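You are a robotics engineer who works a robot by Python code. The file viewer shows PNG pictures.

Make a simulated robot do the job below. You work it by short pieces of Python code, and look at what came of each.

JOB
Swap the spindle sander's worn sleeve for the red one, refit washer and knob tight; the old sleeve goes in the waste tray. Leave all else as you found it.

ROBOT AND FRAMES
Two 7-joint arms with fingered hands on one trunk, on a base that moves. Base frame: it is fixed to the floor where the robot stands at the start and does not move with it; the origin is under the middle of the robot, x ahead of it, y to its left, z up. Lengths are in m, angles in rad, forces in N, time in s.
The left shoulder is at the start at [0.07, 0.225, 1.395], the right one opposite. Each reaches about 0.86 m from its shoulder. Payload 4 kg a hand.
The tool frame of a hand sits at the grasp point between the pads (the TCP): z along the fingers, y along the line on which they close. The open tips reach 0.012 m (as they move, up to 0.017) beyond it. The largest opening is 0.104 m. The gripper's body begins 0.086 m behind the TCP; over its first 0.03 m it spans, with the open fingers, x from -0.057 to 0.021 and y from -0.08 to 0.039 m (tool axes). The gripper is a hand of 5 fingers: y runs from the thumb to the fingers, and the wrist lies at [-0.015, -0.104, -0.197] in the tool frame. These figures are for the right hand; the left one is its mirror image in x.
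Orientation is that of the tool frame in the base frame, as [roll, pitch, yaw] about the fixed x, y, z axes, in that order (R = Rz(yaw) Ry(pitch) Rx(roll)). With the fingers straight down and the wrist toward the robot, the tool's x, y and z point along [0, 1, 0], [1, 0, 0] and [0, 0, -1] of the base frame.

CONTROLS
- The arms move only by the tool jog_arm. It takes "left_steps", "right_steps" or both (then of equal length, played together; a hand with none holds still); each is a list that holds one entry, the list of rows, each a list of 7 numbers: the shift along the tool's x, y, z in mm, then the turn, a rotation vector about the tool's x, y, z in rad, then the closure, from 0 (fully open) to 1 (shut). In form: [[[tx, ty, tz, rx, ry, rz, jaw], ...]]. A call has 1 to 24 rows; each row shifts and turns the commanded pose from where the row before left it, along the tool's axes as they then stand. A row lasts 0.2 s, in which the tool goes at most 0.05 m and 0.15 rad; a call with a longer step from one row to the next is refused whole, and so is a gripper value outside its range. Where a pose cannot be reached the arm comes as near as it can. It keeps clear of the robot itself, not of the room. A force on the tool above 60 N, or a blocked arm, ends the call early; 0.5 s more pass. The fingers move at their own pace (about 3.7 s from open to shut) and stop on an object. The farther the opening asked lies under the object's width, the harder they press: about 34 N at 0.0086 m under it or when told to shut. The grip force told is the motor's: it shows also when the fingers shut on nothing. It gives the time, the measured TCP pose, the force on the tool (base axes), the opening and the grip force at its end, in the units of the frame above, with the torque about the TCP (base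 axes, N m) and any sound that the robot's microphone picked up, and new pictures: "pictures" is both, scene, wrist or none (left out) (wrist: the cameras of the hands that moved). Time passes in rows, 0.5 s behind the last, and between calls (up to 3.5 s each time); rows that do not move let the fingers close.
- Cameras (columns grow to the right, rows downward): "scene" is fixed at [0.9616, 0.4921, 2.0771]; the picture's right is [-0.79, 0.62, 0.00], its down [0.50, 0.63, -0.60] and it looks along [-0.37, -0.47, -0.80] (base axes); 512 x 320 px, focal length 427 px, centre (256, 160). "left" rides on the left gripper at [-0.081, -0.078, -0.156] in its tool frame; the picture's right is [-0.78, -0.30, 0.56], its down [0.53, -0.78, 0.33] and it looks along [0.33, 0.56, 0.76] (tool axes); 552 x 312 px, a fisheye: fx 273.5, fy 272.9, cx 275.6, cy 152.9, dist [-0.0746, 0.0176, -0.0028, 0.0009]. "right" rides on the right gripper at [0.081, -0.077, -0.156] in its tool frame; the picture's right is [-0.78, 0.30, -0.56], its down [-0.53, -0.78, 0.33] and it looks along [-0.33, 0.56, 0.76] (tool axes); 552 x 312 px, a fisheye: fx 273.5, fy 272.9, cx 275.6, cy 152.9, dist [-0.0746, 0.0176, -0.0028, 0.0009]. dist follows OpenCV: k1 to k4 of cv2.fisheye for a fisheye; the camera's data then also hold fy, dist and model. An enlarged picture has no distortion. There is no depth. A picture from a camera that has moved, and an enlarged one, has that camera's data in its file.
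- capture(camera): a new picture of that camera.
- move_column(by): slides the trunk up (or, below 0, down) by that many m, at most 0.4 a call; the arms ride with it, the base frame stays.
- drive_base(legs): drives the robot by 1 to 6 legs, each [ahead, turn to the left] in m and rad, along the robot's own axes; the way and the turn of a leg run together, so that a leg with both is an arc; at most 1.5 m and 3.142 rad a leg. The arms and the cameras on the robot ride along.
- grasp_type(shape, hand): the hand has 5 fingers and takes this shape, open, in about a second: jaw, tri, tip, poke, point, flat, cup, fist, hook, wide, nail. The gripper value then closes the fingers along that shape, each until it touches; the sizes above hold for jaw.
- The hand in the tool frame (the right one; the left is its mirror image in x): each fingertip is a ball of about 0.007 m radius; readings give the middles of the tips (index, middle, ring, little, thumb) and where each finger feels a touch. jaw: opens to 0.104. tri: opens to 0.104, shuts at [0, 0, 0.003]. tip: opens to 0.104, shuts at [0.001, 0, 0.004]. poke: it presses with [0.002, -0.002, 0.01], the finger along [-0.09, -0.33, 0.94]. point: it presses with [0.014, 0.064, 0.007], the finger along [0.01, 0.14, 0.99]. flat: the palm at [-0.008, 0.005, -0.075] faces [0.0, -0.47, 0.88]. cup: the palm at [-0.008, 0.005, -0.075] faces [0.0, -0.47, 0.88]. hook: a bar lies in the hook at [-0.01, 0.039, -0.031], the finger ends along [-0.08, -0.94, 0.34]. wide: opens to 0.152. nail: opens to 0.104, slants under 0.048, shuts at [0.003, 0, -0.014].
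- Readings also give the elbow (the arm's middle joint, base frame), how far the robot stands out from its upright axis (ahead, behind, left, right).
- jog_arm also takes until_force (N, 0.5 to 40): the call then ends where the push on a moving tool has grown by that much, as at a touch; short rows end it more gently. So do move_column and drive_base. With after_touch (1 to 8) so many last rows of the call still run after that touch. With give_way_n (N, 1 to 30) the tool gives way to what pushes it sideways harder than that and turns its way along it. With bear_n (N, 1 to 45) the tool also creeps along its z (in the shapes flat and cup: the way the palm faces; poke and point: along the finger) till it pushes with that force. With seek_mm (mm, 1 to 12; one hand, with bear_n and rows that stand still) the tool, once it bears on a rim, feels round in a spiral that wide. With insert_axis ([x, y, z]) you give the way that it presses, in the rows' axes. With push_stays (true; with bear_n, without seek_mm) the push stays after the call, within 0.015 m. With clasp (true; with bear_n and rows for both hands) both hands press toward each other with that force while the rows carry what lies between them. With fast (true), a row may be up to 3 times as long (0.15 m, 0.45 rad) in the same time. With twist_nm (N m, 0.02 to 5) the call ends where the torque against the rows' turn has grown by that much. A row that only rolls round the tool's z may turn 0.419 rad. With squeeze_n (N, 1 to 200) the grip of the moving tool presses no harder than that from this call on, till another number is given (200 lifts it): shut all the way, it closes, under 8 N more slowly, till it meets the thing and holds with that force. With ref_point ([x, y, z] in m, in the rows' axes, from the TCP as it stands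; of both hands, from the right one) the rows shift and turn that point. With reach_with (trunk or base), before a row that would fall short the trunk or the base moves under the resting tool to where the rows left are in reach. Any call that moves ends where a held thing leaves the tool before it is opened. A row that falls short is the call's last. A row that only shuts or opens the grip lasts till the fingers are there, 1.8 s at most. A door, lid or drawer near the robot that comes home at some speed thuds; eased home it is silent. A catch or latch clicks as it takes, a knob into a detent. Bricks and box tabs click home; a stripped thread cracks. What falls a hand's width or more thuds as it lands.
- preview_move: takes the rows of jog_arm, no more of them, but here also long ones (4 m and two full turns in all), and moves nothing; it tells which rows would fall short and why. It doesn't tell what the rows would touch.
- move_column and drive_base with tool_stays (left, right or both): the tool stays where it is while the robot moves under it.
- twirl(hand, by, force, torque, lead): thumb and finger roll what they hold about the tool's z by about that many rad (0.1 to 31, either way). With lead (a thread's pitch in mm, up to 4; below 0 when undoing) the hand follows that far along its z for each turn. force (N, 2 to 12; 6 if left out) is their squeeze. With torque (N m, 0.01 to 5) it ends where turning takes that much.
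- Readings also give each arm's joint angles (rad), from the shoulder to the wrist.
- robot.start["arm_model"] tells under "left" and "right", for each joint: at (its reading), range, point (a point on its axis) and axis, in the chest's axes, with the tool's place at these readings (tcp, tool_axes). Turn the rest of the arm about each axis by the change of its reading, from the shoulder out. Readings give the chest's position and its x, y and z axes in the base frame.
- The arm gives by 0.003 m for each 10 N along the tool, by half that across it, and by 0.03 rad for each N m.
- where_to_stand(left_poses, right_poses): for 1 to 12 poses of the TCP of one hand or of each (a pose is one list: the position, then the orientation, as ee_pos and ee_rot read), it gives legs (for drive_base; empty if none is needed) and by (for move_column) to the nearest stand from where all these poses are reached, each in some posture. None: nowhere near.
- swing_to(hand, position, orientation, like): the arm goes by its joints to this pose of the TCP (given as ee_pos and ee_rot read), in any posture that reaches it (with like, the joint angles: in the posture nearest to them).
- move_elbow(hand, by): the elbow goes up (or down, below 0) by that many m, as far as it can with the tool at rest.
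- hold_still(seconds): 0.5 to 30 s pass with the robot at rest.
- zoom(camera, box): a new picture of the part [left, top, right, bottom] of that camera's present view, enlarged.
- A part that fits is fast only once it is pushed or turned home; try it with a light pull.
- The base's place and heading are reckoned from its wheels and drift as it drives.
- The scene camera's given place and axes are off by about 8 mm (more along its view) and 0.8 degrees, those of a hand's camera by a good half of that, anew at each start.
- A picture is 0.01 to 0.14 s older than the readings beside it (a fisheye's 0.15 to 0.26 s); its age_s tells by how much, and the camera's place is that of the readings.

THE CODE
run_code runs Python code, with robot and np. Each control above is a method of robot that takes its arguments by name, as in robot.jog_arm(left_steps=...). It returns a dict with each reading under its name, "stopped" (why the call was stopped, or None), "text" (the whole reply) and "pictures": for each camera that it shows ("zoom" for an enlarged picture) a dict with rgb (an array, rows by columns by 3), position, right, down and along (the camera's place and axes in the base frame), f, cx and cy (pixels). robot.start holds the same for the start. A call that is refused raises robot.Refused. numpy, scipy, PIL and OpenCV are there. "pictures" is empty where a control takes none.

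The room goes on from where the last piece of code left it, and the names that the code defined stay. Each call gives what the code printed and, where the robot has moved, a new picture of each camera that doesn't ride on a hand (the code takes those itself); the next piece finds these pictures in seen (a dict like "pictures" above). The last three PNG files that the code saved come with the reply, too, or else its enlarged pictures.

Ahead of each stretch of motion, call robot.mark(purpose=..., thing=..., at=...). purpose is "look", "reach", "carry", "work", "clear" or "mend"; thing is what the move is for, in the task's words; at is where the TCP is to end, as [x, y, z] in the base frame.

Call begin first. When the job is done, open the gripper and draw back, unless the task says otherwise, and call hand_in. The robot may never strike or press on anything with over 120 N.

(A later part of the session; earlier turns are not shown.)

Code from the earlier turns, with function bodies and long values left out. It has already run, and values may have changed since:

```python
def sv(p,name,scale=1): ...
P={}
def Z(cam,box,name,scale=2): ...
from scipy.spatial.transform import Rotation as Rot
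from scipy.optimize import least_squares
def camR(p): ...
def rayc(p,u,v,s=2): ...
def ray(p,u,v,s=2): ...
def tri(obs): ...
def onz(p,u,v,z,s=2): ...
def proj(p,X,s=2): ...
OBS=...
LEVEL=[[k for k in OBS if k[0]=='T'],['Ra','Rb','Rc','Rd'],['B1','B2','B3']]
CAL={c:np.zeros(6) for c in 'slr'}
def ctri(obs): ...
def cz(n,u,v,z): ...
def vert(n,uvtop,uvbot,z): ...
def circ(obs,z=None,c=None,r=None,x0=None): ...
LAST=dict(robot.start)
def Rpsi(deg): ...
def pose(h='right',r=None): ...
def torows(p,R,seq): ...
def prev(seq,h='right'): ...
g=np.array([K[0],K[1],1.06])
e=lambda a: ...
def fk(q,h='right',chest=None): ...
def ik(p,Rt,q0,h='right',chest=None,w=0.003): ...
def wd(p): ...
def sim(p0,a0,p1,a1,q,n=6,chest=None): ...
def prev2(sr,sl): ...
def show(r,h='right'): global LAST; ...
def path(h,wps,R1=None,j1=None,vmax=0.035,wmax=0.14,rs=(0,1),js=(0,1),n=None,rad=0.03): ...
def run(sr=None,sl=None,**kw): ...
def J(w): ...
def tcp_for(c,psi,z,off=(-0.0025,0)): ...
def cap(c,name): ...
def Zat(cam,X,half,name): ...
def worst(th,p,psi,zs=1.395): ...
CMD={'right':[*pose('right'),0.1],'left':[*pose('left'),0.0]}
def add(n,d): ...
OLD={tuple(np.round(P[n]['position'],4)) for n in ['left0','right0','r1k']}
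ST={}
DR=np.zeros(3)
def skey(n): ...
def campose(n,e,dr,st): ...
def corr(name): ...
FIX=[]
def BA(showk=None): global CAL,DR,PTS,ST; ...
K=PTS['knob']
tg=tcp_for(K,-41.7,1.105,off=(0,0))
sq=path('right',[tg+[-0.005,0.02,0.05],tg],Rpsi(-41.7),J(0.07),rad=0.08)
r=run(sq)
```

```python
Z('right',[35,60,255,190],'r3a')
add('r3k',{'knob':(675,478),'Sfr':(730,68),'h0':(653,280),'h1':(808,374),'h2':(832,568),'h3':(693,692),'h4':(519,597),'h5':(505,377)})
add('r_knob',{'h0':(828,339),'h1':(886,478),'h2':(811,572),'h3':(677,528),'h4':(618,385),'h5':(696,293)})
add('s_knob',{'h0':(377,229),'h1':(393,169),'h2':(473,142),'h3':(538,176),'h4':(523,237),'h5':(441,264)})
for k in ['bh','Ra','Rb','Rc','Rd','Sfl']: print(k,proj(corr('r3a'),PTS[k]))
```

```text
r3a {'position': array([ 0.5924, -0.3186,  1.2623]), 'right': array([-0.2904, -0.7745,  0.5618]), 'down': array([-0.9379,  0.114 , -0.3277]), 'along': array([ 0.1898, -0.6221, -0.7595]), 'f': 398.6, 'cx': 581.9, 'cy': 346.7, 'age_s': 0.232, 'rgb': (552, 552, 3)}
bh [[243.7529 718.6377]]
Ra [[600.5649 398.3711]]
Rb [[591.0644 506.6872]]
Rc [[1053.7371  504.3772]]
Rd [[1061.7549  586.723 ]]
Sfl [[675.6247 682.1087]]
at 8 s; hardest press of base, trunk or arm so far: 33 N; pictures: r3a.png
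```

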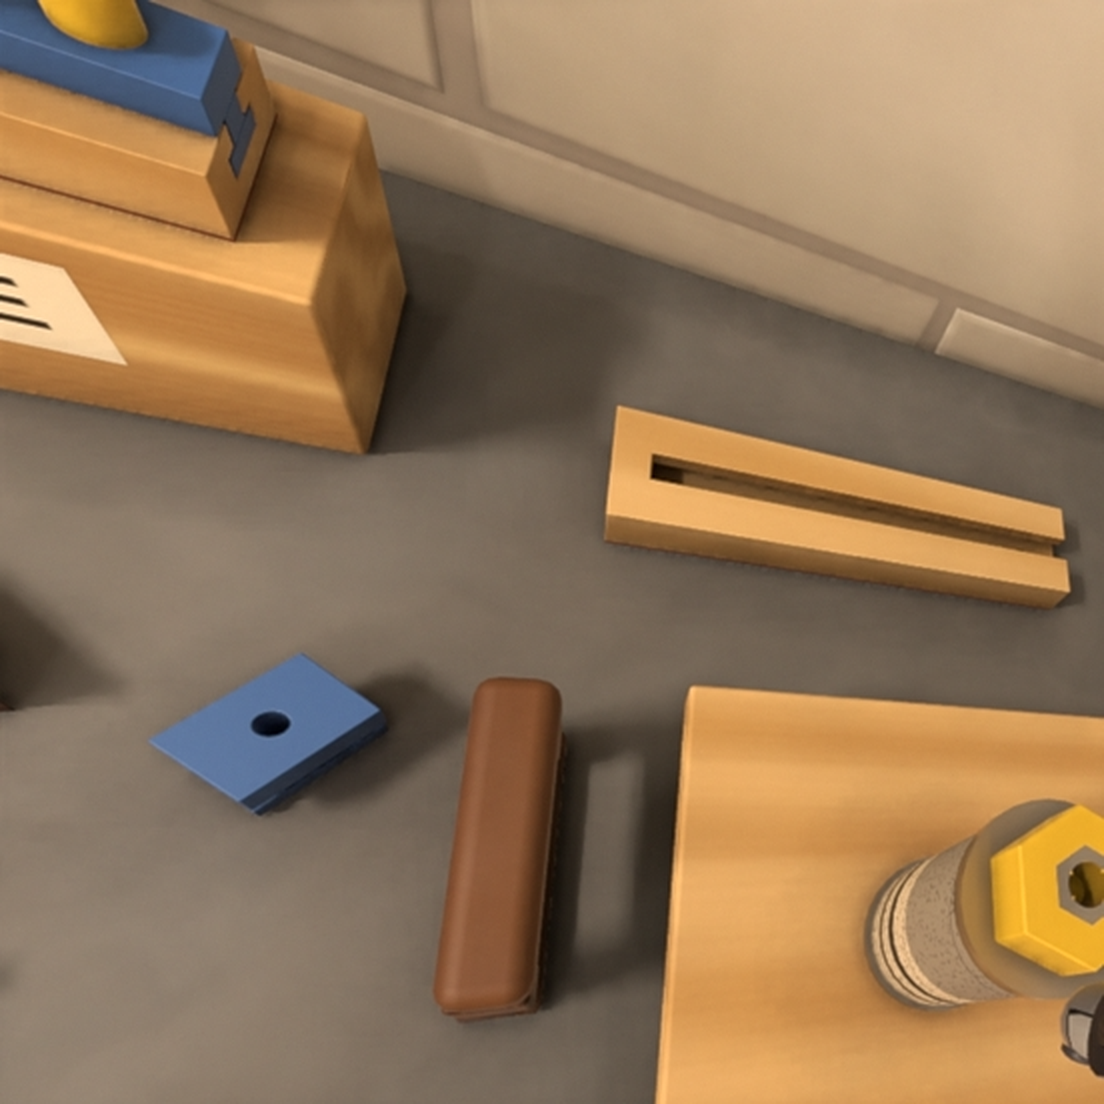

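```python
add('r3a',{'bh':(270,724),'Ra':(618,406),'Rb':(607,514),'Rc':(1062,509),'Rd':(1071,591),'Sfl':(692,686)})
LEVEL.append(['h%d'%i for i in range(6)])
BA(['knob','red','B1','Sfl','Sfr']+['h%d'%i for i in range(6)])
p,R=pose()
ft=np.array(LAST['right_fingertips']); W=p+R.apply(ft)
print(proj(corr('r3k'),W[[0,1,4]]),proj(corr('s3k'),W[[0,1,4]]))
print(ctri([('r3k',1019,80),('s3k',381,275)]),W[1]); print(ctri([('r3k',900,-1),('s3k',369,312)]),W[0])
```

```text
{'s': array([ 0.0016, -0.0049, -0.0014, -0.0046,  0.006 ,  0.0021]), 'l': array([-0.0005,  0.0019,  0.0007,  0.0016, -0.0019,  0.0043]), 'r': array([-0.0004, -0.001 ,  0.0004, -0.0012, -0.0029,  0.0025])} drift [ 0.001  -0.0038 -0.0056] sd r [0.0016 0.0011 0.002  0.0018 0.0017 0.0023]
Sfl [ 0.7023 -0.3662  0.9427] sd [0.0015 0.0013 0.0034] res [0.1 0.7 0.3 0.5 0.4]
Sfr [ 0.6643 -0.5414  0.9425] sd [0.0015 0.0018 0.0034] res [0.4 0.6 0.3 1.  0.4]
B1 [ 0.6245 -0.131   0.8593] sd [0.0013 0.001  0.0034] res [0.  0.1 0.3 0.3]
knob [ 0.592  -0.4341  1.0637] sd [0.001  0.0011 0.0029] res [0.1 0.6 0.3 0.7 0.3]
red [0.6639 0.1448 0.9476] sd [0.0018 0.0017 0.0032] res [0.5 0.4 0.3]
h0 [ 0.6144 -0.4383  1.0637] sd [0.0011 0.0011 0.0028] res [0.2 0.  0.2]
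h1 [ 0.5991 -0.4554  1.0635] sd [0.001  0.0011 0.0028] res [0.1 0.1 0.1]
h2 [ 0.5767 -0.4505  1.0636] sd [0.001  0.0011 0.0028] res [0.2 0.2 0.1]
h3 [ 0.5696 -0.4288  1.0636] sd [0.001  0.001  0.0028] res [0.  0.3 0.3]
h4 [ 0.585  -0.4119  1.0636] sd [0.001  0.001  0.0028] res [0.2 0.3 0.4]
h5 [ 0.6075 -0.4168  1.0636] sd [0.001  0.0011 0.0028] res [0.3 0.2 0.2]
[[ 904.855    14.1837]
 [1012.8797   98.6727]
 [ 699.1202  840.8744]] [[376.1623 306.5778]
 [387.0631 274.2869]
 [624.0914 297.2204]]
(array([ 0.6223, -0.4668,  1.1024]), array([0.0003, 0.0003])) [ 0.6205 -0.4656  1.1022]
(array([ 0.634 , -0.4554,  1.1006]), array([0.0002, 0.0002])) [ 0.6316 -0.4534  1.1032]
at 8 s; hardest press of base, trunk or arm so far: 33 N; pictures: none, as the robot has not moved
```

```python
K=np.array([0.5918,-0.4336,1.0637])
def sync(h='right'): CMD[h]=[*pose(h),CMD[h][2]]
def grip(j,n=1,h='right',**kw): return run([(CMD[h][0],CMD[h][1],j)]*n,**kw)
sync()
OFF=(-0.001,-0.0007)
tg=tcp_for(K,-41.6,1.060,OFF)
robot.mark(purpose='reach',thing='knob',at=list(map(float,tg)))
r=run(path('right',[tg+[0,0,0.02],tg],Rpsi(-41.6),J(0.056),vmax=0.012),until_force=5)
if not r['stopped']:
    r=grip(1.0,1,squeeze_n=25); print(r['right_fingertips'])
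cap('right','r4'); Zat('right',K-[0,0,0.01],65,'r4k'); Zat('scene',K,27,'s4k')
```

```text
t 10.4 stop None | p [ 0.5925 -0.4323  1.0591] psi -41.5 tilt [ 0.002 -0.002] F [-0.2, 0.5, -0.5] T [-0.01, 0.02, 0.02] w 0.0566 gf 0.0 elbow [0.2148, -0.3658, 1.1494] wall 0.237
    {"right joints allow a turn about the tool's z of": [3.142, -3.491], 'hardest press of base, trunk or arm so far': '33 N', 'stops so far': 1}
t 12.1 stop None | p [ 0.5924 -0.4318  1.0592] psi -41.5 tilt [ 0.001 -0.004] F [-1.0, 0.6, 0.1] T [0.0, 0.0, 0.05] w 0.0303 gf 25.2 elbow [0.2148, -0.3658, 1.1494] wall 0.237
    {'left_mean force': [0.23, 0.08, -0.06], 'right_mean force': [-0.12, -0.09, -0.02], 'right_touch': [[0.008, 0.0177, 0.0041], [-0.0089, 0.0163, 0.0036], None, None, [-0.0002, -0.0233, 0.0023]], "right joints allow a turn about the tool's z of": [3.142, -3.491], 'hardest press of base, trunk or arm so far': '33 N', 'stops so far': 1}
[[0.0078, 0.0211, 0.0041], [-0.0084, 0.0226, 0.0032], [-0.0249, -0.0073, -0.0606], [-0.035, -0.0076, -0.066], [-0.0004, -0.0263, 0.0029]]
r4k {'position': array([ 0.5872, -0.3209,  1.2146]), 'right': array([-0.2943, -0.776 ,  0.5579]), 'down': array([-0.9349,  0.1124, -0.3368]), 'along': array([ 0.1986, -0.6206, -0.7586]), 'f': 1044.5, 'cx': 296.3, 'cy': 51.0, 'age_s': 0.23, 'rgb': (552, 552, 3)}
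s4k {'position': array([0.9616, 0.4921, 2.0771]), 'right': array([-0.7854,  0.619 ,  0.    ]), 'down': array([ 0.4972,  0.6307, -0.5958]), 'along': array([-0.3688, -0.4679, -0.8031]), 'f': 2532.9, 'cx': 795.3, 'cy': 462.2, 'age_s': 0.06, 'rgb': (320, 512, 3)}
at 12 s; hardest press of base, trunk or arm so far: 33 N; pictures: scene, r4.png, r4k.png, s4k.png
```

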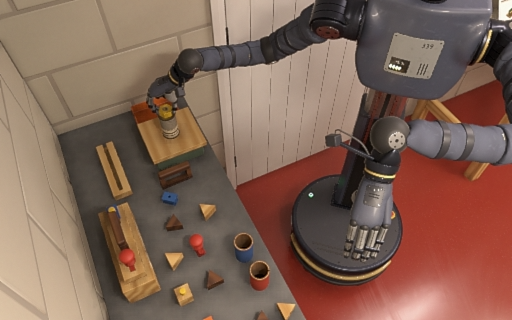

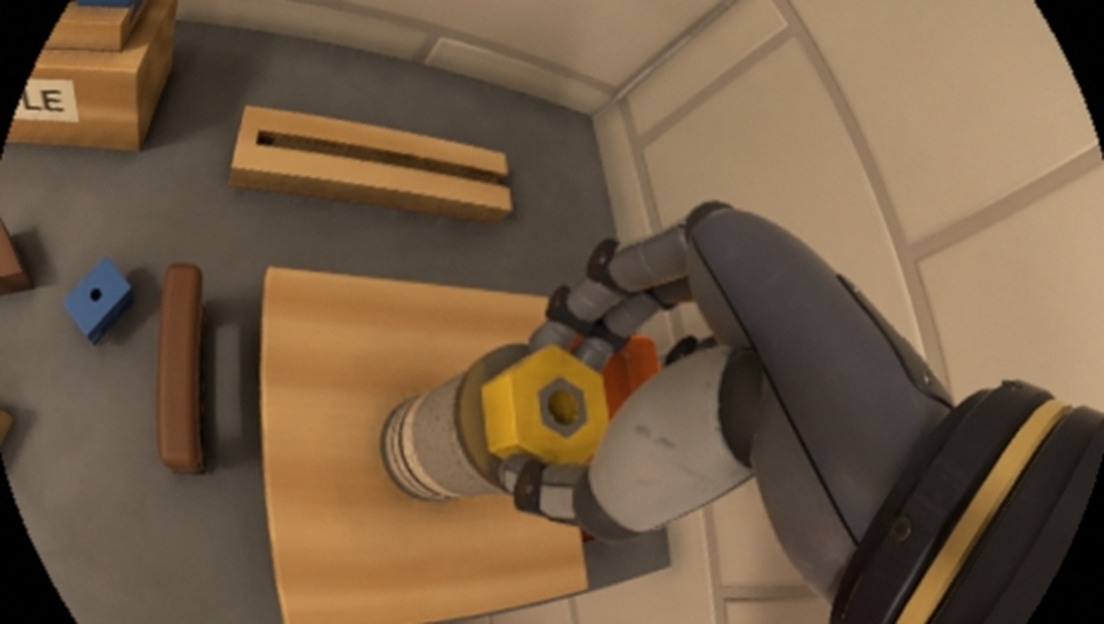

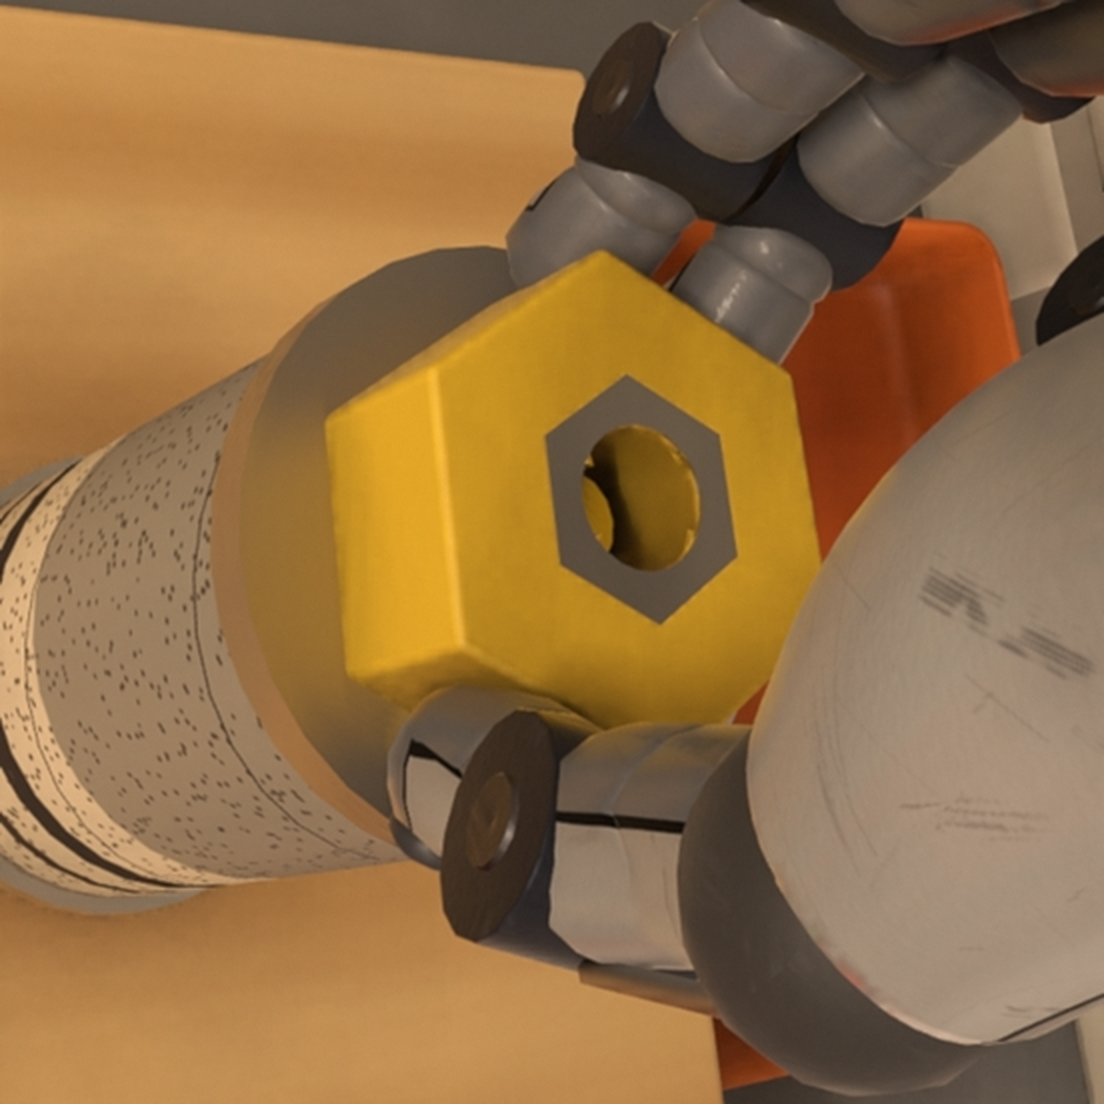

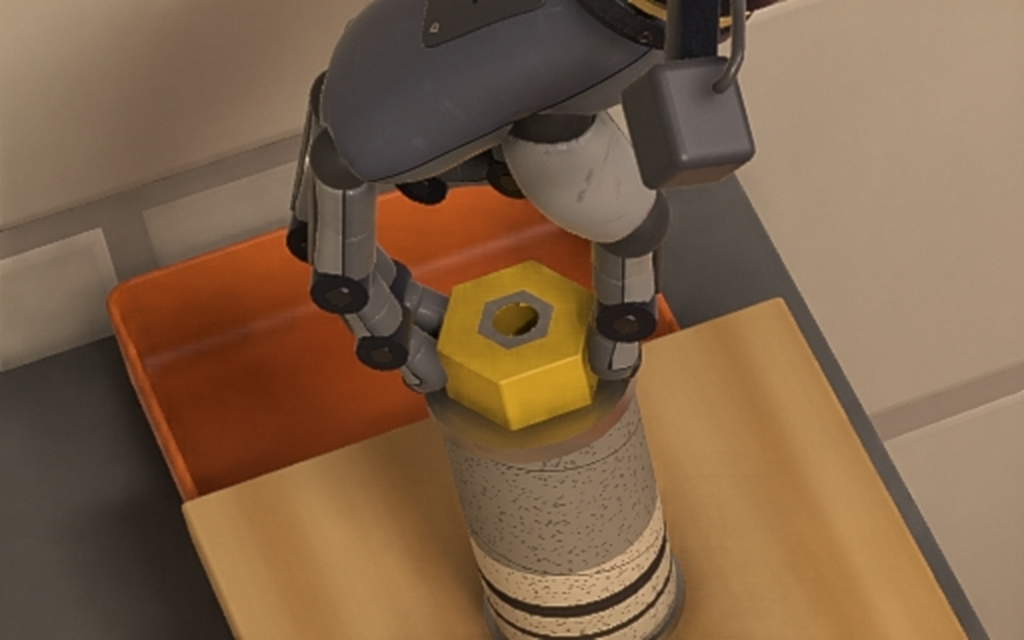

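```python
def turn(deg,dz,off,step=0.14,j=None):
    p0,R0,j0=CMD['right']; j=j0 if j is None else j
    c=p0+R0.apply([off[0],off[1],0]); n=int(np.ceil(abs(np.radians(deg))/step)); sq=[]
    for s in np.linspace(0,1,n+1)[1:]:
        D=Rot.from_euler('z',deg*s,degrees=True); sq.append((c+D.apply(p0-c)+[0,0,dz*s],D*R0,j))
    return sq
OFF=(-0.001,-0.0022)
robot.mark(purpose='work',thing='knob',at=list(map(float,CMD['right'][0])))
r=run(turn(35,0.0002,OFF,step=0.08),twist_nm=0.8); print(r['right_fingertips'])
Zat('right',K-[0,0,0.01],75,'r5k'); Zat('scene',K,27,'s5k')
```

```text
t 14.2 stop None | p [ 0.5928 -0.4312  1.0595] psi -6.3 tilt [ 0.001 -0.001] F [1.7, 1.2, 1.6] T [0.0, -0.04, -0.03] w 0.0291 gf 25.4 elbow [0.1881, -0.396, 1.1761] wall 0.202
    {'right_touch': [[0.0079, 0.0183, 0.0041], [-0.0097, 0.017, 0.0033], None, None, [0.0001, -0.0232, 0.0038]], "right joints allow a turn about the tool's z of": [1.571, -2.967], 'hardest press of base, trunk or arm so far': '33 N', 'stops so far': 1}
[[0.0078, 0.0211, 0.0041], [-0.0097, 0.0212, 0.0032], [-0.025, -0.0038, -0.0653], [-0.0368, -0.0049, -0.0711], [0.0017, -0.0268, 0.0025]]
r5k {'position': array([ 0.5249, -0.3429,  1.2151]), 'right': array([ 0.2052, -0.805 ,  0.5567]), 'down': array([-0.831 , -0.4438, -0.3356]), 'along': array([ 0.5172, -0.3937, -0.7599]), 'f': 878.2, 'cx': 290.0, 'cy': 68.4, 'age_s': 0.232, 'rgb': (552, 552, 3)}
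s5k {'position': array([0.9616, 0.4921, 2.0771]), 'right': array([-0.7854,  0.619 ,  0.    ]), 'down': array([ 0.4972,  0.6307, -0.5958]), 'along': array([-0.3688, -0.4679, -0.8031]), 'f': 2532.9, 'cx': 795.3, 'cy': 462.2, 'age_s': 0.095, 'rgb': (320, 512, 3)}
at 14 s; hardest press of base, trunk or arm so far: 33 N; pictures: scene, r5k.png, s5k.png
```

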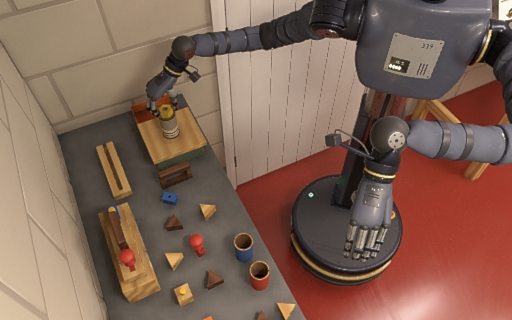

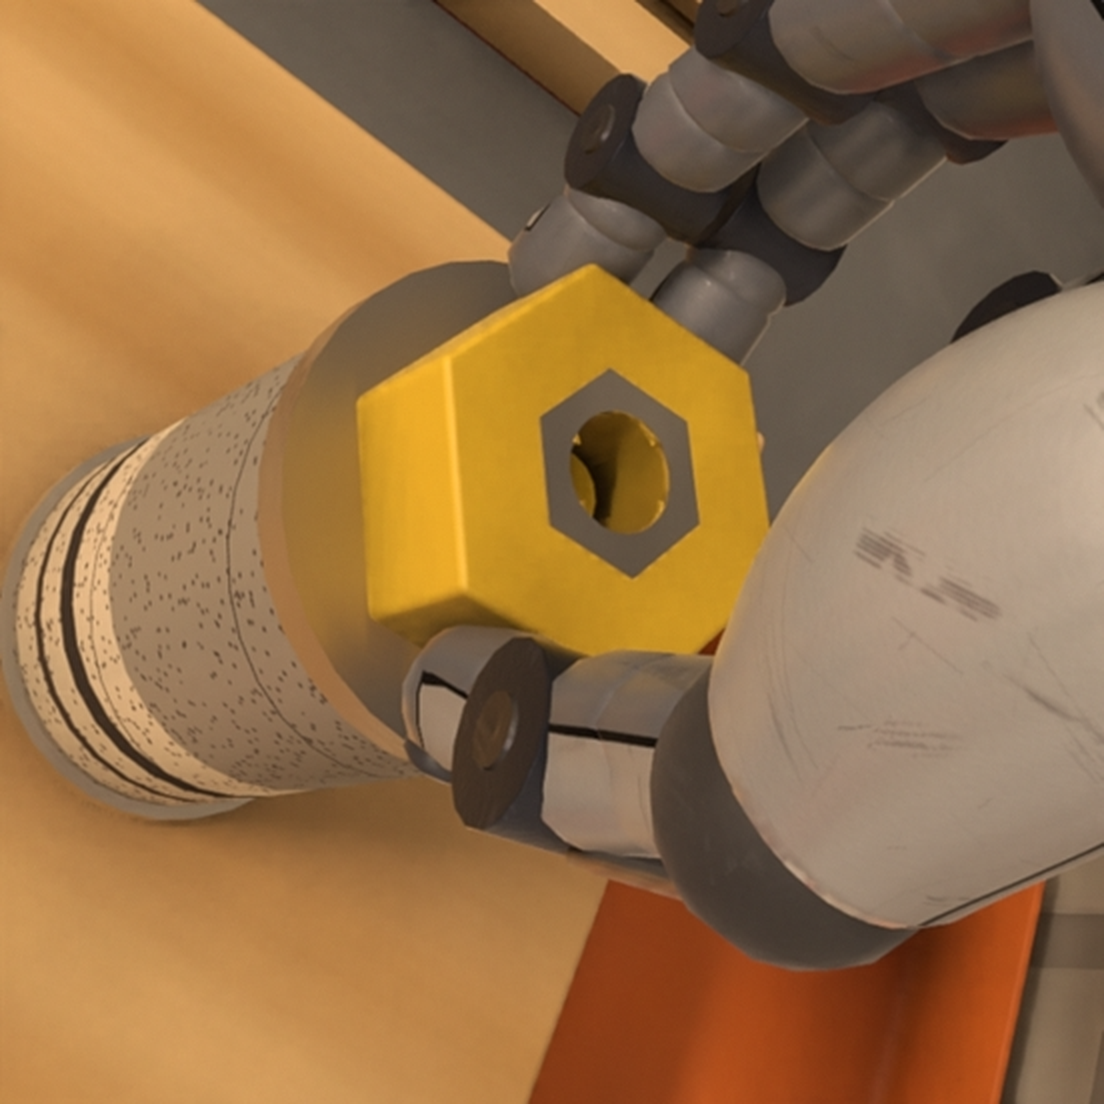

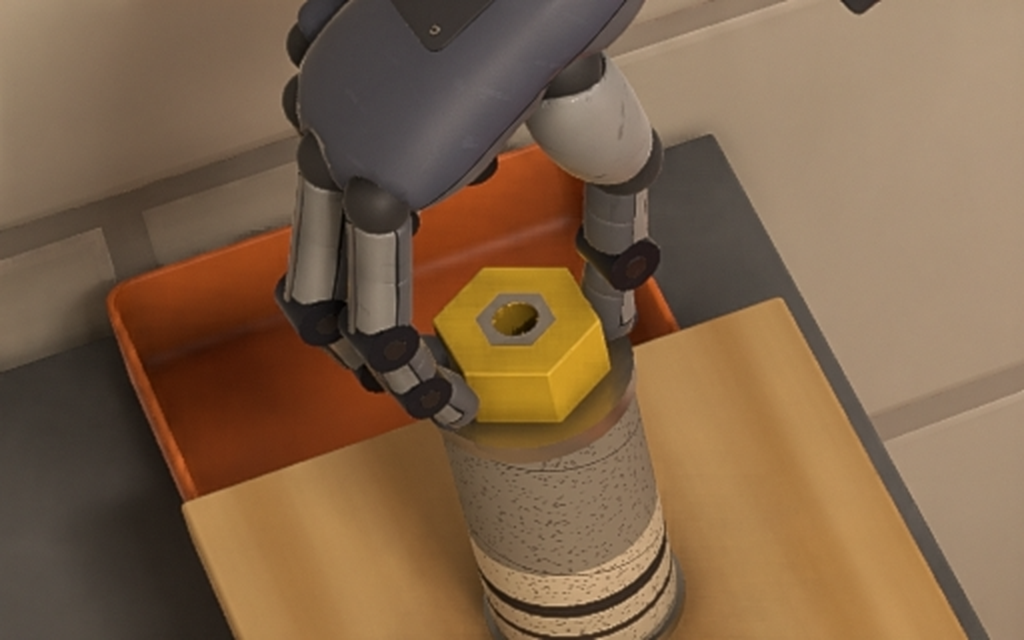

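```python
OFF=(-0.0015,-0.0015)
r=run(turn(85,0.0012,OFF,step=0.14),twist_nm=0.8); print(r['right_fingertips'],r['right_joint angles'])
Zat('right',K-[0,0,0.01],75,'r6k'); Zat('scene',K,27,'s6k'); cap('right','r6')
```

```text
t 16.8 stop None | p [ 0.589  -0.4294  1.0599] psi 78.2 tilt [0.004 0.007] F [-1.6, 4.4, 0.1] T [0.06, 0.03, 0.0] w 0.0286 gf 24.8 elbow [0.2939, -0.4288, 1.2572] wall 0.192
    {'right_touch': [[0.0079, 0.0176, 0.0034], [-0.0102, 0.0182, 0.0031], None, None, [-0.0001, -0.0215, 0.0029]], "right joints allow a turn about the tool's z of": [5.411, -1.571], 'hardest press of base, trunk or arm so far': '33 N', 'stops so far': 1}
[[0.0078, 0.0211, 0.0041], [-0.0099, 0.0224, 0.0048], [-0.025, -0.0038, -0.0653], [-0.0368, -0.0049, -0.0711], [-0.0001, -0.0268, 0.0031]] [-0.562, 1.03, 0.956, 1.052, 1.677, -1.656, -1.635]
r6k {'position': array([ 0.4929, -0.4909,  1.2147]), 'right': array([0.818 , 0.1267, 0.561 ]), 'down': array([ 0.3656, -0.8676, -0.3372]), 'along': array([ 0.444 ,  0.4809, -0.7561]), 'f': 875.4, 'cx': 282.3, 'cy': 61.5, 'age_s': 0.235, 'rgb': (552, 552, 3)}
s6k {'position': array([0.9616, 0.4921, 2.0771]), 'right': array([-0.7854,  0.619 ,  0.    ]), 'down': array([ 0.4972,  0.6307, -0.5958]), 'along': array([-0.3688, -0.4679, -0.8031]), 'f': 2532.9, 'cx': 795.3, 'cy': 462.2, 'age_s': 0.098, 'rgb': (320, 512, 3)}
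at 17 s; hardest press of base, trunk or arm so far: 33 N; pictures: scene, r6k.png, s6k.png, r6.png
```

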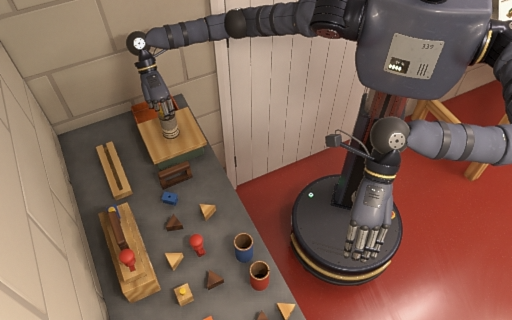

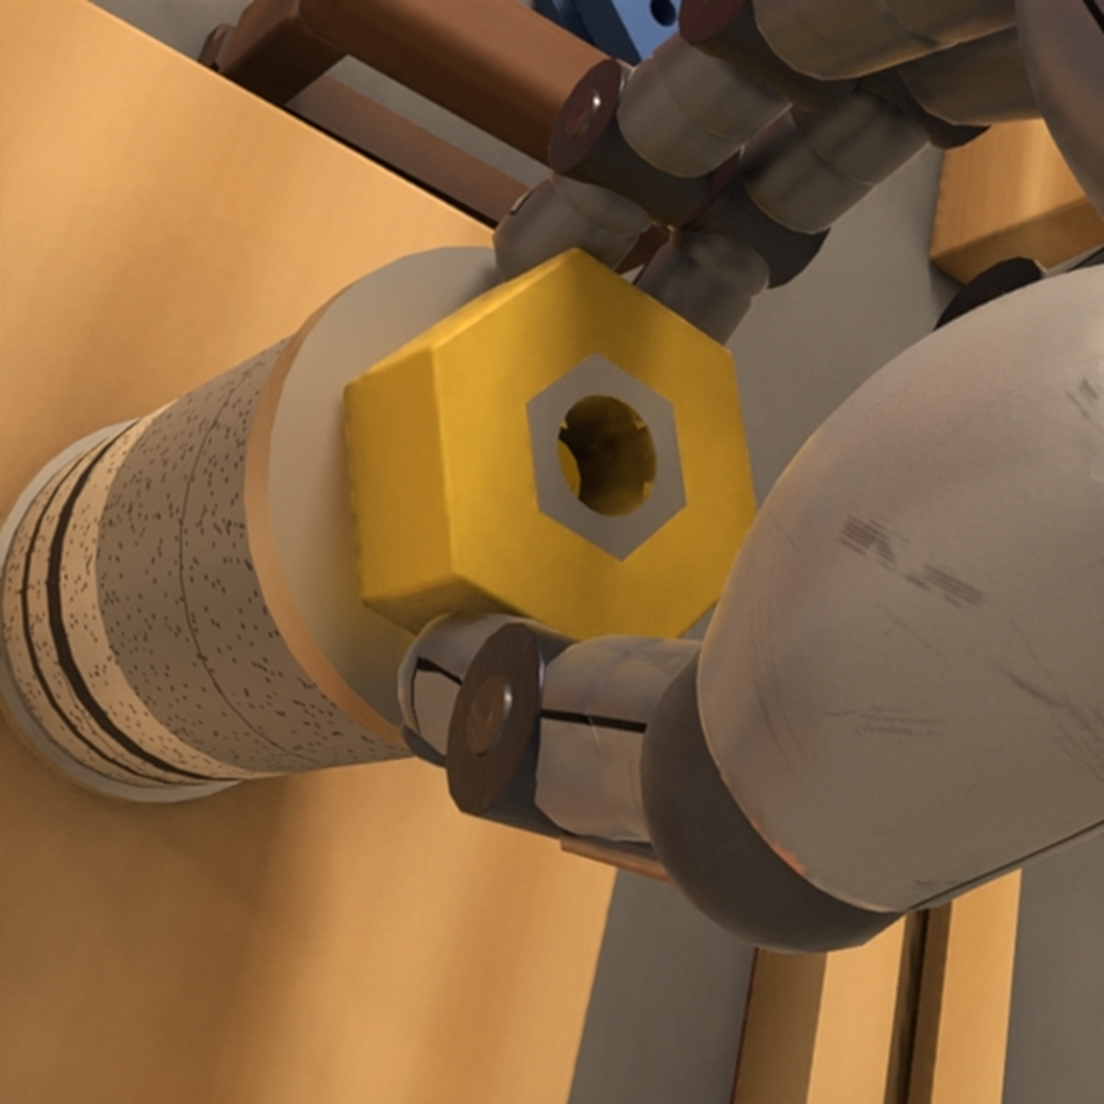

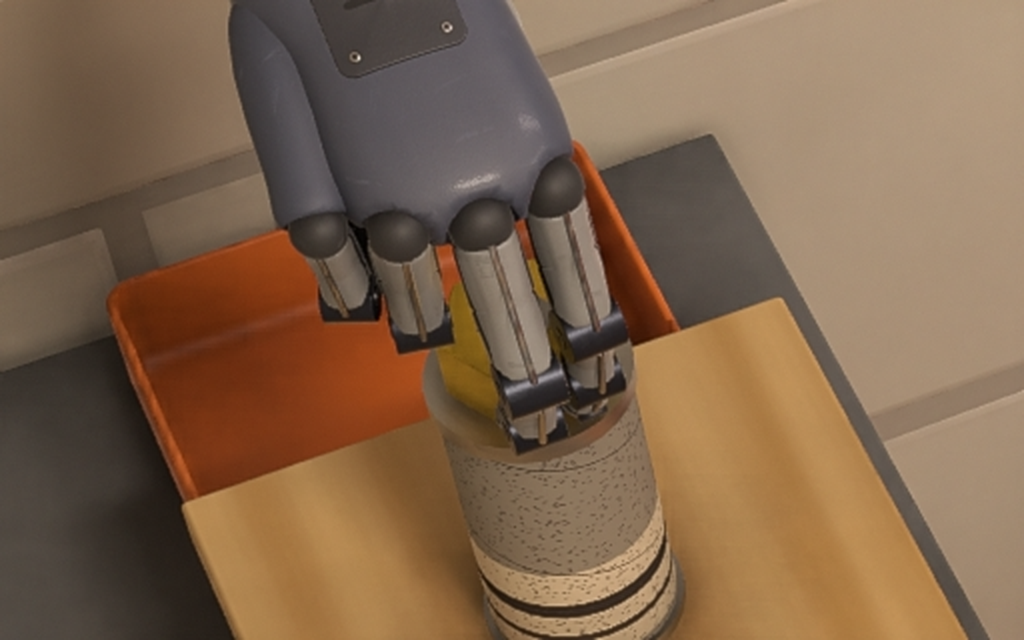

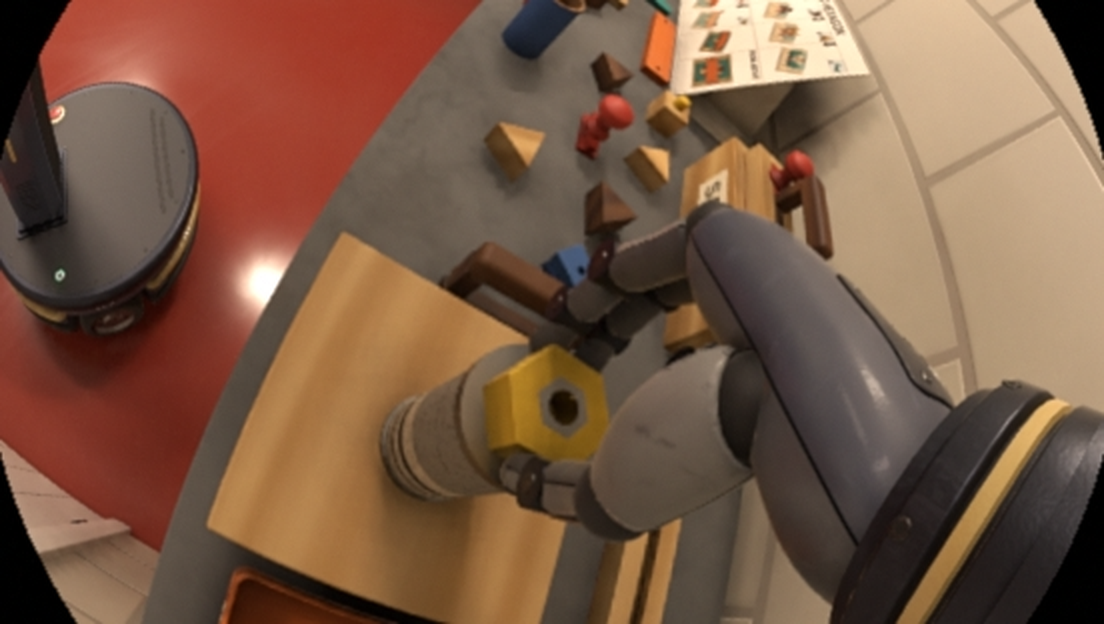

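```python
Z('right',[95,105,215,275],'r6a'); Z('right',[230,0,350,145],'r6b')
C=np.array([0.590,-0.4316]); OFF=(-0.0014,-0.002)
def psi_of(R): y=R.apply([0,1,0]); return np.degrees(np.arctan2(y[1],y[0]))
def back(psi,z,w=0.058):
    # open, roll round the tool's z, settle on the axis
    sync(); p0,R0,_=CMD['right']; j=J(w); d=np.radians(psi-psi_of(R0)); sq=[(p0,R0,j)]
    n=int(np.ceil((abs(d)-0.3)/0.3)); st=np.r_[0.1,[(abs(d)-0.3)/n]*n]*np.sign(d); a=0
    for s in st: a+=s; sq.append((p0,R0*Rot.from_rotvec([0,0,-a]),j))
    tg=tcp_for(C,psi,z,OFF); Ra=sq[-1][1]; rv=(Ra.inv()*Rpsi(psi)).as_rotvec()
    for s in (0.62,1): sq.append((p0+(tg-p0)*s,Ra*Rot.from_rotvec(rv*s),j))
    return sq
_tr=torows
def torows(p,R,seq): return [[0.0 if abs(x)<1e-9 else x for x in row] for row in _tr(p,R,seq)]
robot.mark(purpose='work',thing='knob',at=[0.590,-0.4316,1.062])
r=run(back(-101.8,1.0602))
if not r['stopped']:
    r=grip(1.0,1,squeeze_n=20)
    if abs(r['right_gripper_width']-0.031)<0.005:
        r=run(turn(180,0.0025,OFF,step=0.145),twist_nm=0.8)
Zat('right',K-[0,0,0.01],75,'r7k')
```

```text
r6a {'position': array([ 0.4929, -0.4909,  1.2147]), 'right': array([0.818 , 0.1267, 0.561 ]), 'down': array([ 0.3656, -0.8676, -0.3372]), 'along': array([ 0.444 ,  0.4809, -0.7561]), 'f': 658.8, 'cx': 651.6, 'cy': 144.1, 'age_s': 0.235, 'rgb': (552, 552, 3)}
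r6b {'position': array([ 0.4929, -0.4909,  1.2147]), 'right': array([0.818 , 0.1267, 0.561 ]), 'down': array([ 0.3656, -0.8676, -0.3372]), 'along': array([ 0.444 ,  0.4809, -0.7561]), 'f': 860.7, 'cx': 219.6, 'cy': 576.9, 'age_s': 0.235, 'rgb': (552, 552, 3)}
t 21.9 stop None | p [ 0.5932 -0.4354  1.0601] psi -101.6 tilt [ 0.004 -0.006] F [0.2, -0.3, -0.6] T [0.03, 0.02, 0.0] w 0.0572 gf 0.0 elbow [0.3161, -0.2938, 1.1291] wall 0.328
    {"right joints allow a turn about the tool's z of": [2.094, -4.538], 'hardest press of base, trunk or arm so far': '33 N', 'stops so far': 1}
t 24.0 stop None | p [ 0.5934 -0.4355  1.0599] psi -101.6 tilt [ 0.002 -0.007] F [0.1, 0.0, -1.1] T [0.02, 0.01, 0.02] w 0.0331 gf 19.6 elbow [0.3161, -0.2938, 1.1291] wall 0.328
    {'left_mean force': [0.01, -0.02, -0.1], 'right_mean force': [0.1, -0.04, -0.16], 'right_touch': [[0.0081, 0.0179, 0.0044], [-0.0092, 0.017, 0.0027], None, None, [0.0001, -0.0226, 0.0034]], "right joints allow a turn about the tool's z of": [2.094, -4.538], 'hardest press of base, trunk or arm so far': '33 N', 'stops so far': 1}
t 29.0 stop None | p [ 0.5877 -0.4284  1.0597] psi 78.8 tilt [0.007 0.003] F [-5.3, 6.6, -0.8] T [0.14, -0.02, -0.07] w 0.0305 gf 19.5 elbow [0.2929, -0.4196, 1.245] wall 0.201
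    {'right_touch': [[0.009, 0.0179, 0.0039], [-0.0094, 0.0175, 0.0036], None, None, [0.0002, -0.0214, 0.0026]], "right joints allow a turn about the tool's z of": [5.411, -1.571], 'hardest press of base, trunk or arm so far': '33 N', 'stops so far': 1}
r7k {'position': array([ 0.4918, -0.4904,  1.2169]), 'right': array([0.8153, 0.1358, 0.5629]), 'down': array([ 0.3733, -0.8665, -0.3315]), 'along': array([ 0.4427,  0.4803, -0.7571]), 'f': 873.9, 'cx': 286.3, 'cy': 57.9, 'age_s': 0.238, 'rgb': (552, 552, 3)}
at 29 s; hardest press of base, trunk or arm so far: 33 N; pictures: scene, r6a.png, r6b.png, r7k.png
```

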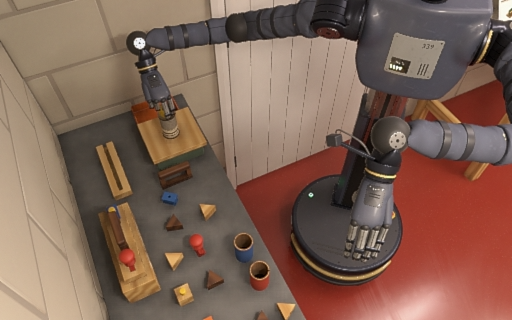

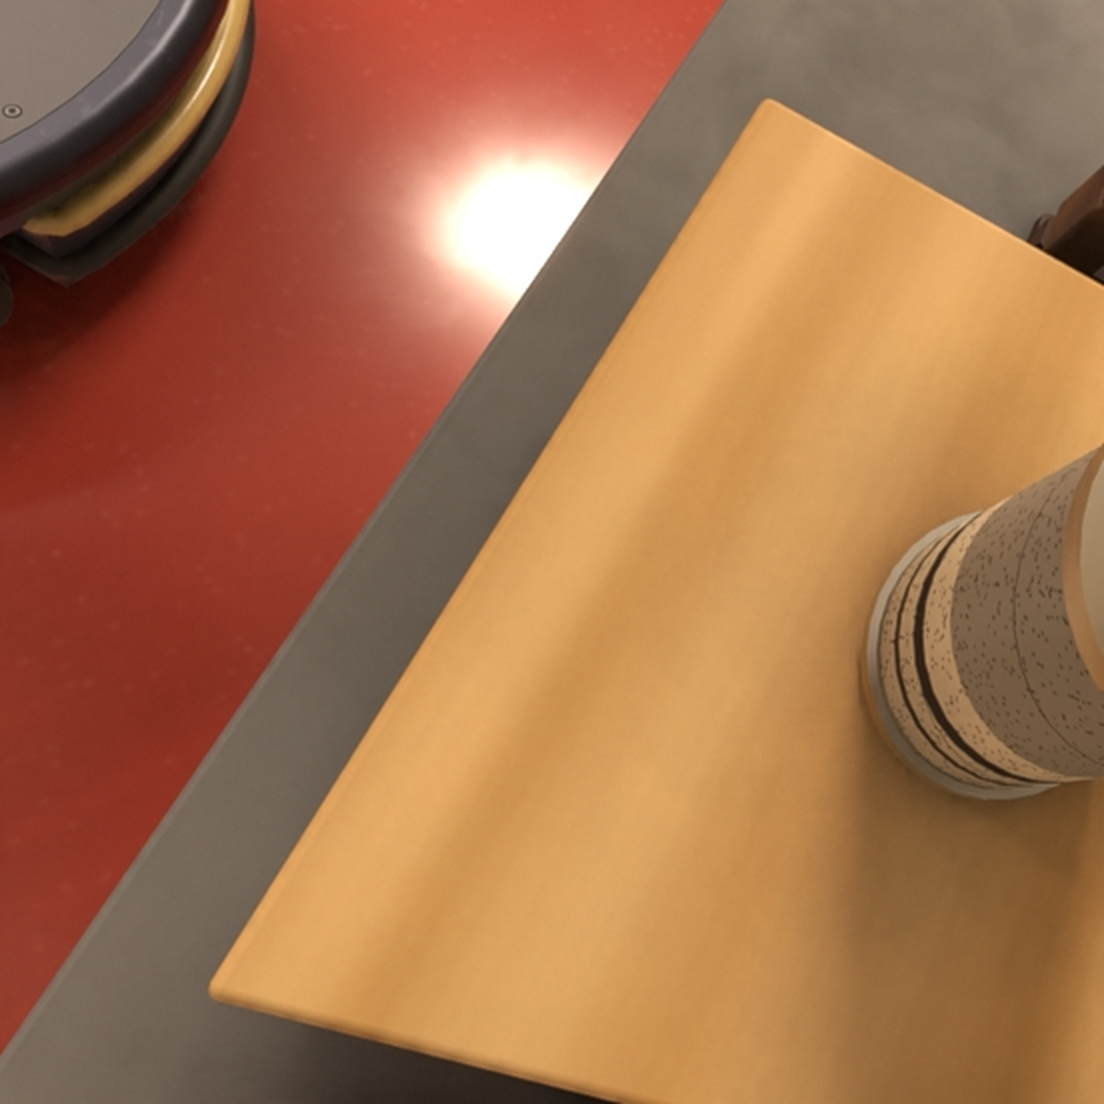

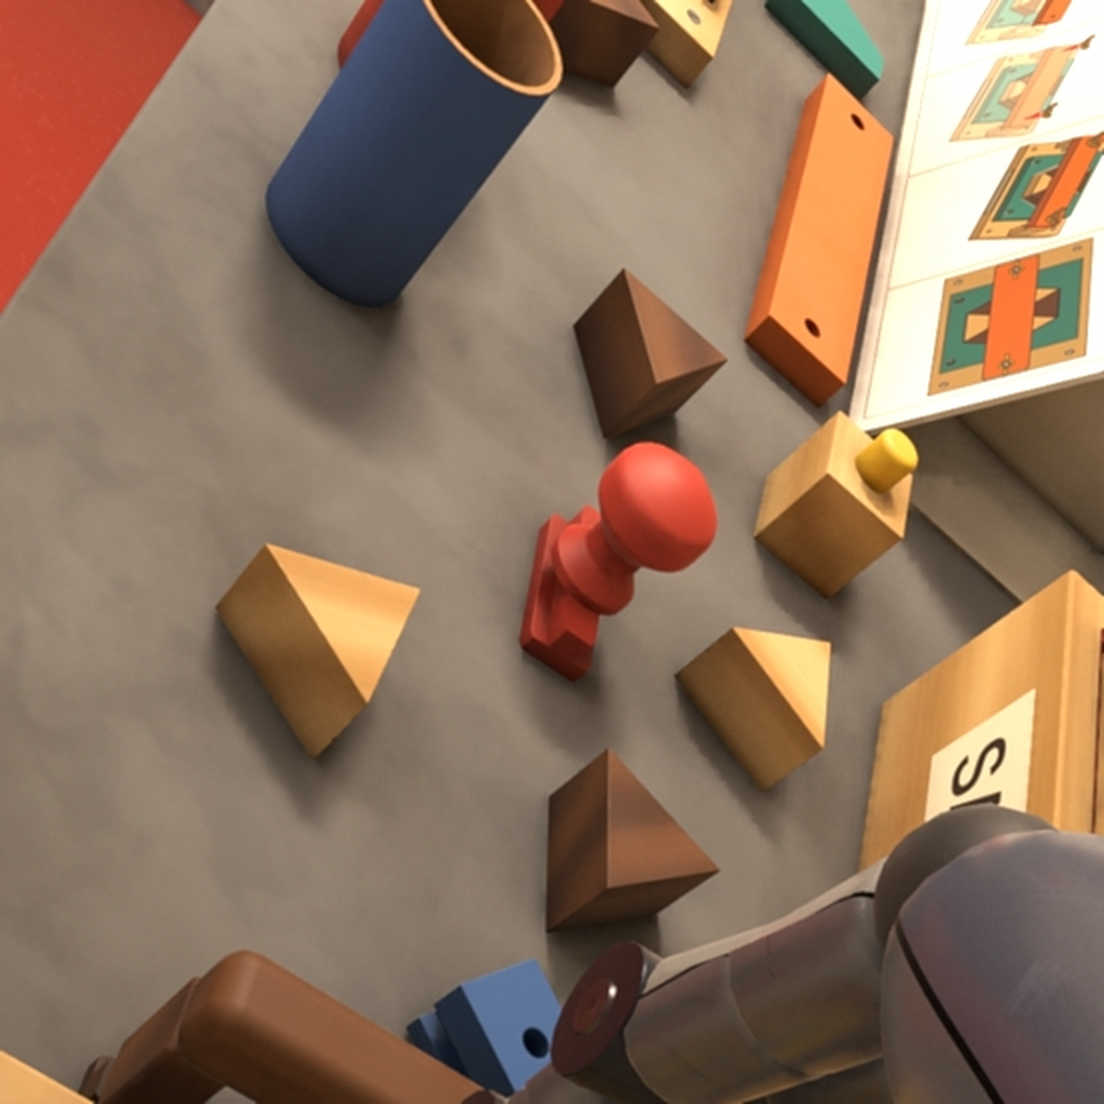

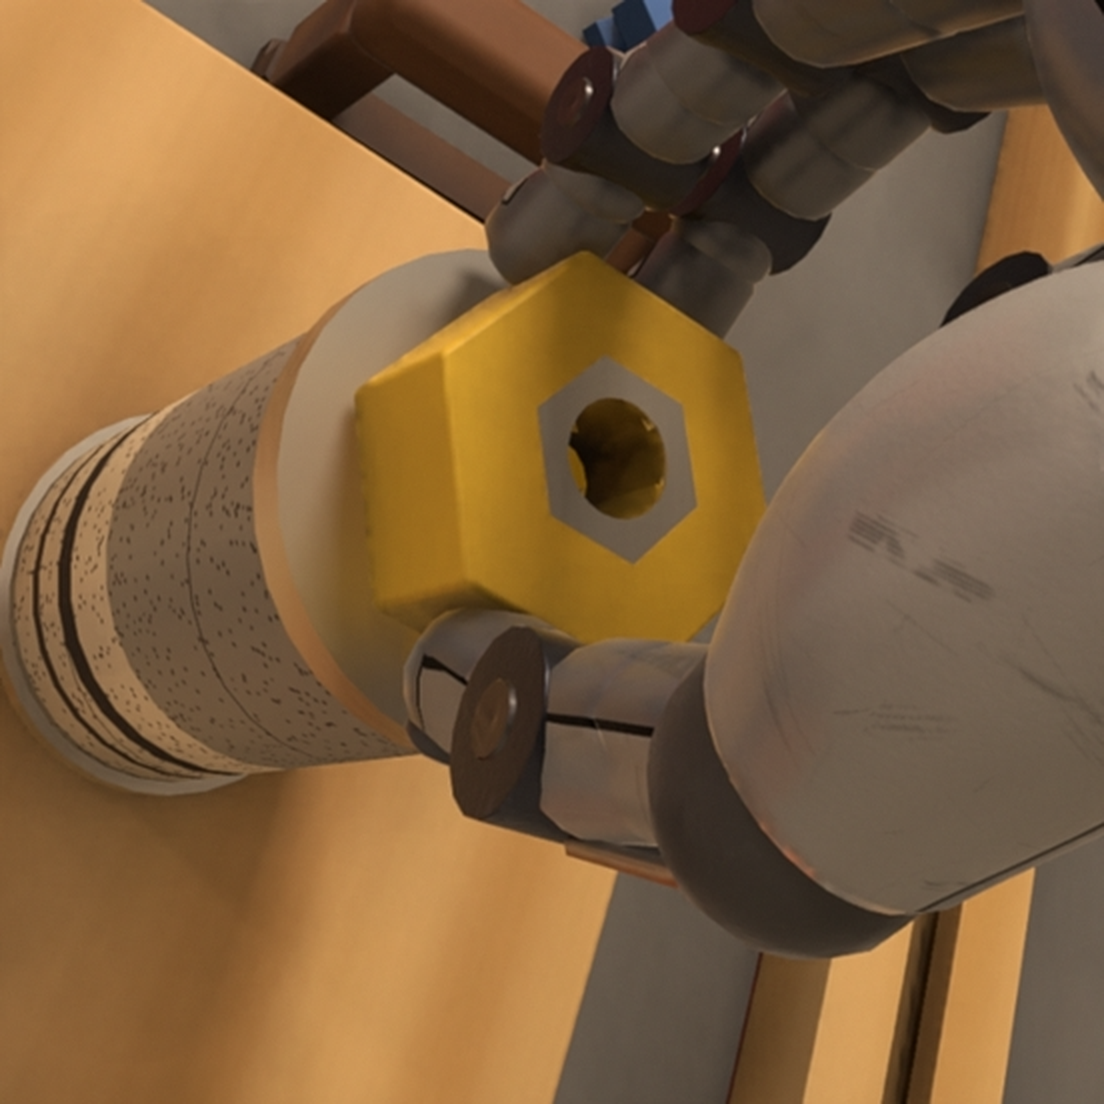

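```python
add('r4k',{'knob':(641,498),'h0':(603,251),'h1':(791,375),'h4':(462,645),'h5':(433,366),'Sfr':(584,71)})
add('r6a',{'Snl':(768,97),'Snr':(214,990)})
add('r6b',{'T1a':(368,704),'T1b':(267,544),'T1c':(421,589),'T2a':(607,889),'T2b':(609,749),'T2c':(719,871),'T3a':(823,748),'T3b':(733,627),'T3c':(832,643),'T4a':(657,388),'T4b':(624,268),'T4c':(727,360),'B1':(216,607),'B3':(573,327),'bh':(537,1043)})
BA(['knob','red','blue','B1','Sfl','Sfr','Snl','Snr'])
K=PTS['knob']
def onaxis(n,u,v,c=None):
    c=K if c is None else c
    o,d=ray(corr(n),u,v); t=np.dot((np.array(c[:2])-o[:2]),d[:2])/np.dot(d[:2],d[:2]); return o+t*d
for n,u,v in [('r3k',675,478),('r4k',641,498),('r5k',619,472),('r6k',607,456),('r7k',617,458)]: print(n,onaxis(n,u,v))
print('stud',circ({'r3k':[(636,452),(655,468),(665,495),(662,515),(654,528)],'r4k':[(586,477),(605,497),(613,525),(610,548)]},c=K,x0=[K[0],K[1],1.05,0.005]))
sq=back(-101.4,1.0615)
r=run(sq)
print(CMD['right'][0])
Zat('right',K-[0,0,0.01],75,'r8k')
```

```text
{'s': array([-0.0014, -0.0065,  0.0063, -0.004 ,  0.0073,  0.0048]), 'l': array([ 0.0023, -0.0002,  0.0003,  0.0033,  0.0021,  0.0099]), 'r': array([ 0.0006, -0.0015,  0.0008, -0.0086, -0.0001,  0.0065])} drift [ 0.0004 -0.0037 -0.0029] sd r [0.0015 0.001  0.0019 0.0016 0.0016 0.0019]
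Sfl [ 0.7001 -0.3683  0.9442] sd [0.0012 0.0009 0.0031] res [0.1 0.7 0.4 0.6 0.5]
Snl [ 0.5174 -0.3281  0.9444] sd [0.0009 0.0009 0.0032] res [1.  0.2 0.8]
Sfr [ 0.6617 -0.5427  0.9439] sd [0.0011 0.0014 0.0031] res [0.4 0.6 0.5 1.1 0.1 0.7]
Snr [ 0.4796 -0.5025  0.9442] sd [0.0009 0.0012 0.0034] res [1.3 0.8 1.6]
B1 [ 0.6233 -0.1339  0.8613] sd [0.0009 0.0008 0.0029] res [0.2 0.1 0.3 0.5 0.1]
knob [ 0.5902 -0.4352  1.065 ] sd [0.0006 0.0006 0.0027] res [0.1 0.6 0.5 0.7 0.4 0.1]
blue [0.6457 0.0447 0.9495] sd [0.0011 0.0011 0.0028] res [0.5 0.3 0.2 0.8 0.5]
red [0.6637 0.1405 0.9498] sd [0.0013 0.0014 0.0029] res [0.4 0.2 0.3]
r3k [ 0.5904 -0.4352  1.0642]
r4k [ 0.5901 -0.4352  1.0648]
r5k [ 0.5916 -0.4342  1.0664]
r6k [ 0.5916 -0.4379  1.0678]
r7k [ 0.5892 -0.4335  1.0708]
stud (array([ 0.5902, -0.4352,  1.053 ,  0.005 ]), np.float64(0.3102776053297814))
t 33.9 stop None | p [ 0.5937 -0.4347  1.0647] psi -102.0 tilt [-0.006 -0.006] F [-0.6, 0.5, 0.3] T [-0.03, 0.0, 0.02] w 0.0578 gf 0.2 elbow [0.3222, -0.2887, 1.1292] wall 0.335
    {"right joints allow a turn about the tool's z of": [2.094, -4.538], 'hardest press of base, trunk or arm so far': '33 N', 'stops so far': 1}
[ 0.591  -0.4338  1.0615]
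r8k {'position': array([ 0.6889, -0.3763,  1.2196]), 'right': array([-0.8163, -0.1278,  0.5634]), 'down': array([-0.3668,  0.8681, -0.3346]), 'along': array([-0.4463, -0.4797, -0.7554]), 'f': 878.9, 'cx': 305.9, 'cy': 71.2, 'age_s': 0.249, 'rgb': (552, 552, 3)}
at 34 s; hardest press of base, trunk or arm so far: 33 N; pictures: scene, r8k.png
```

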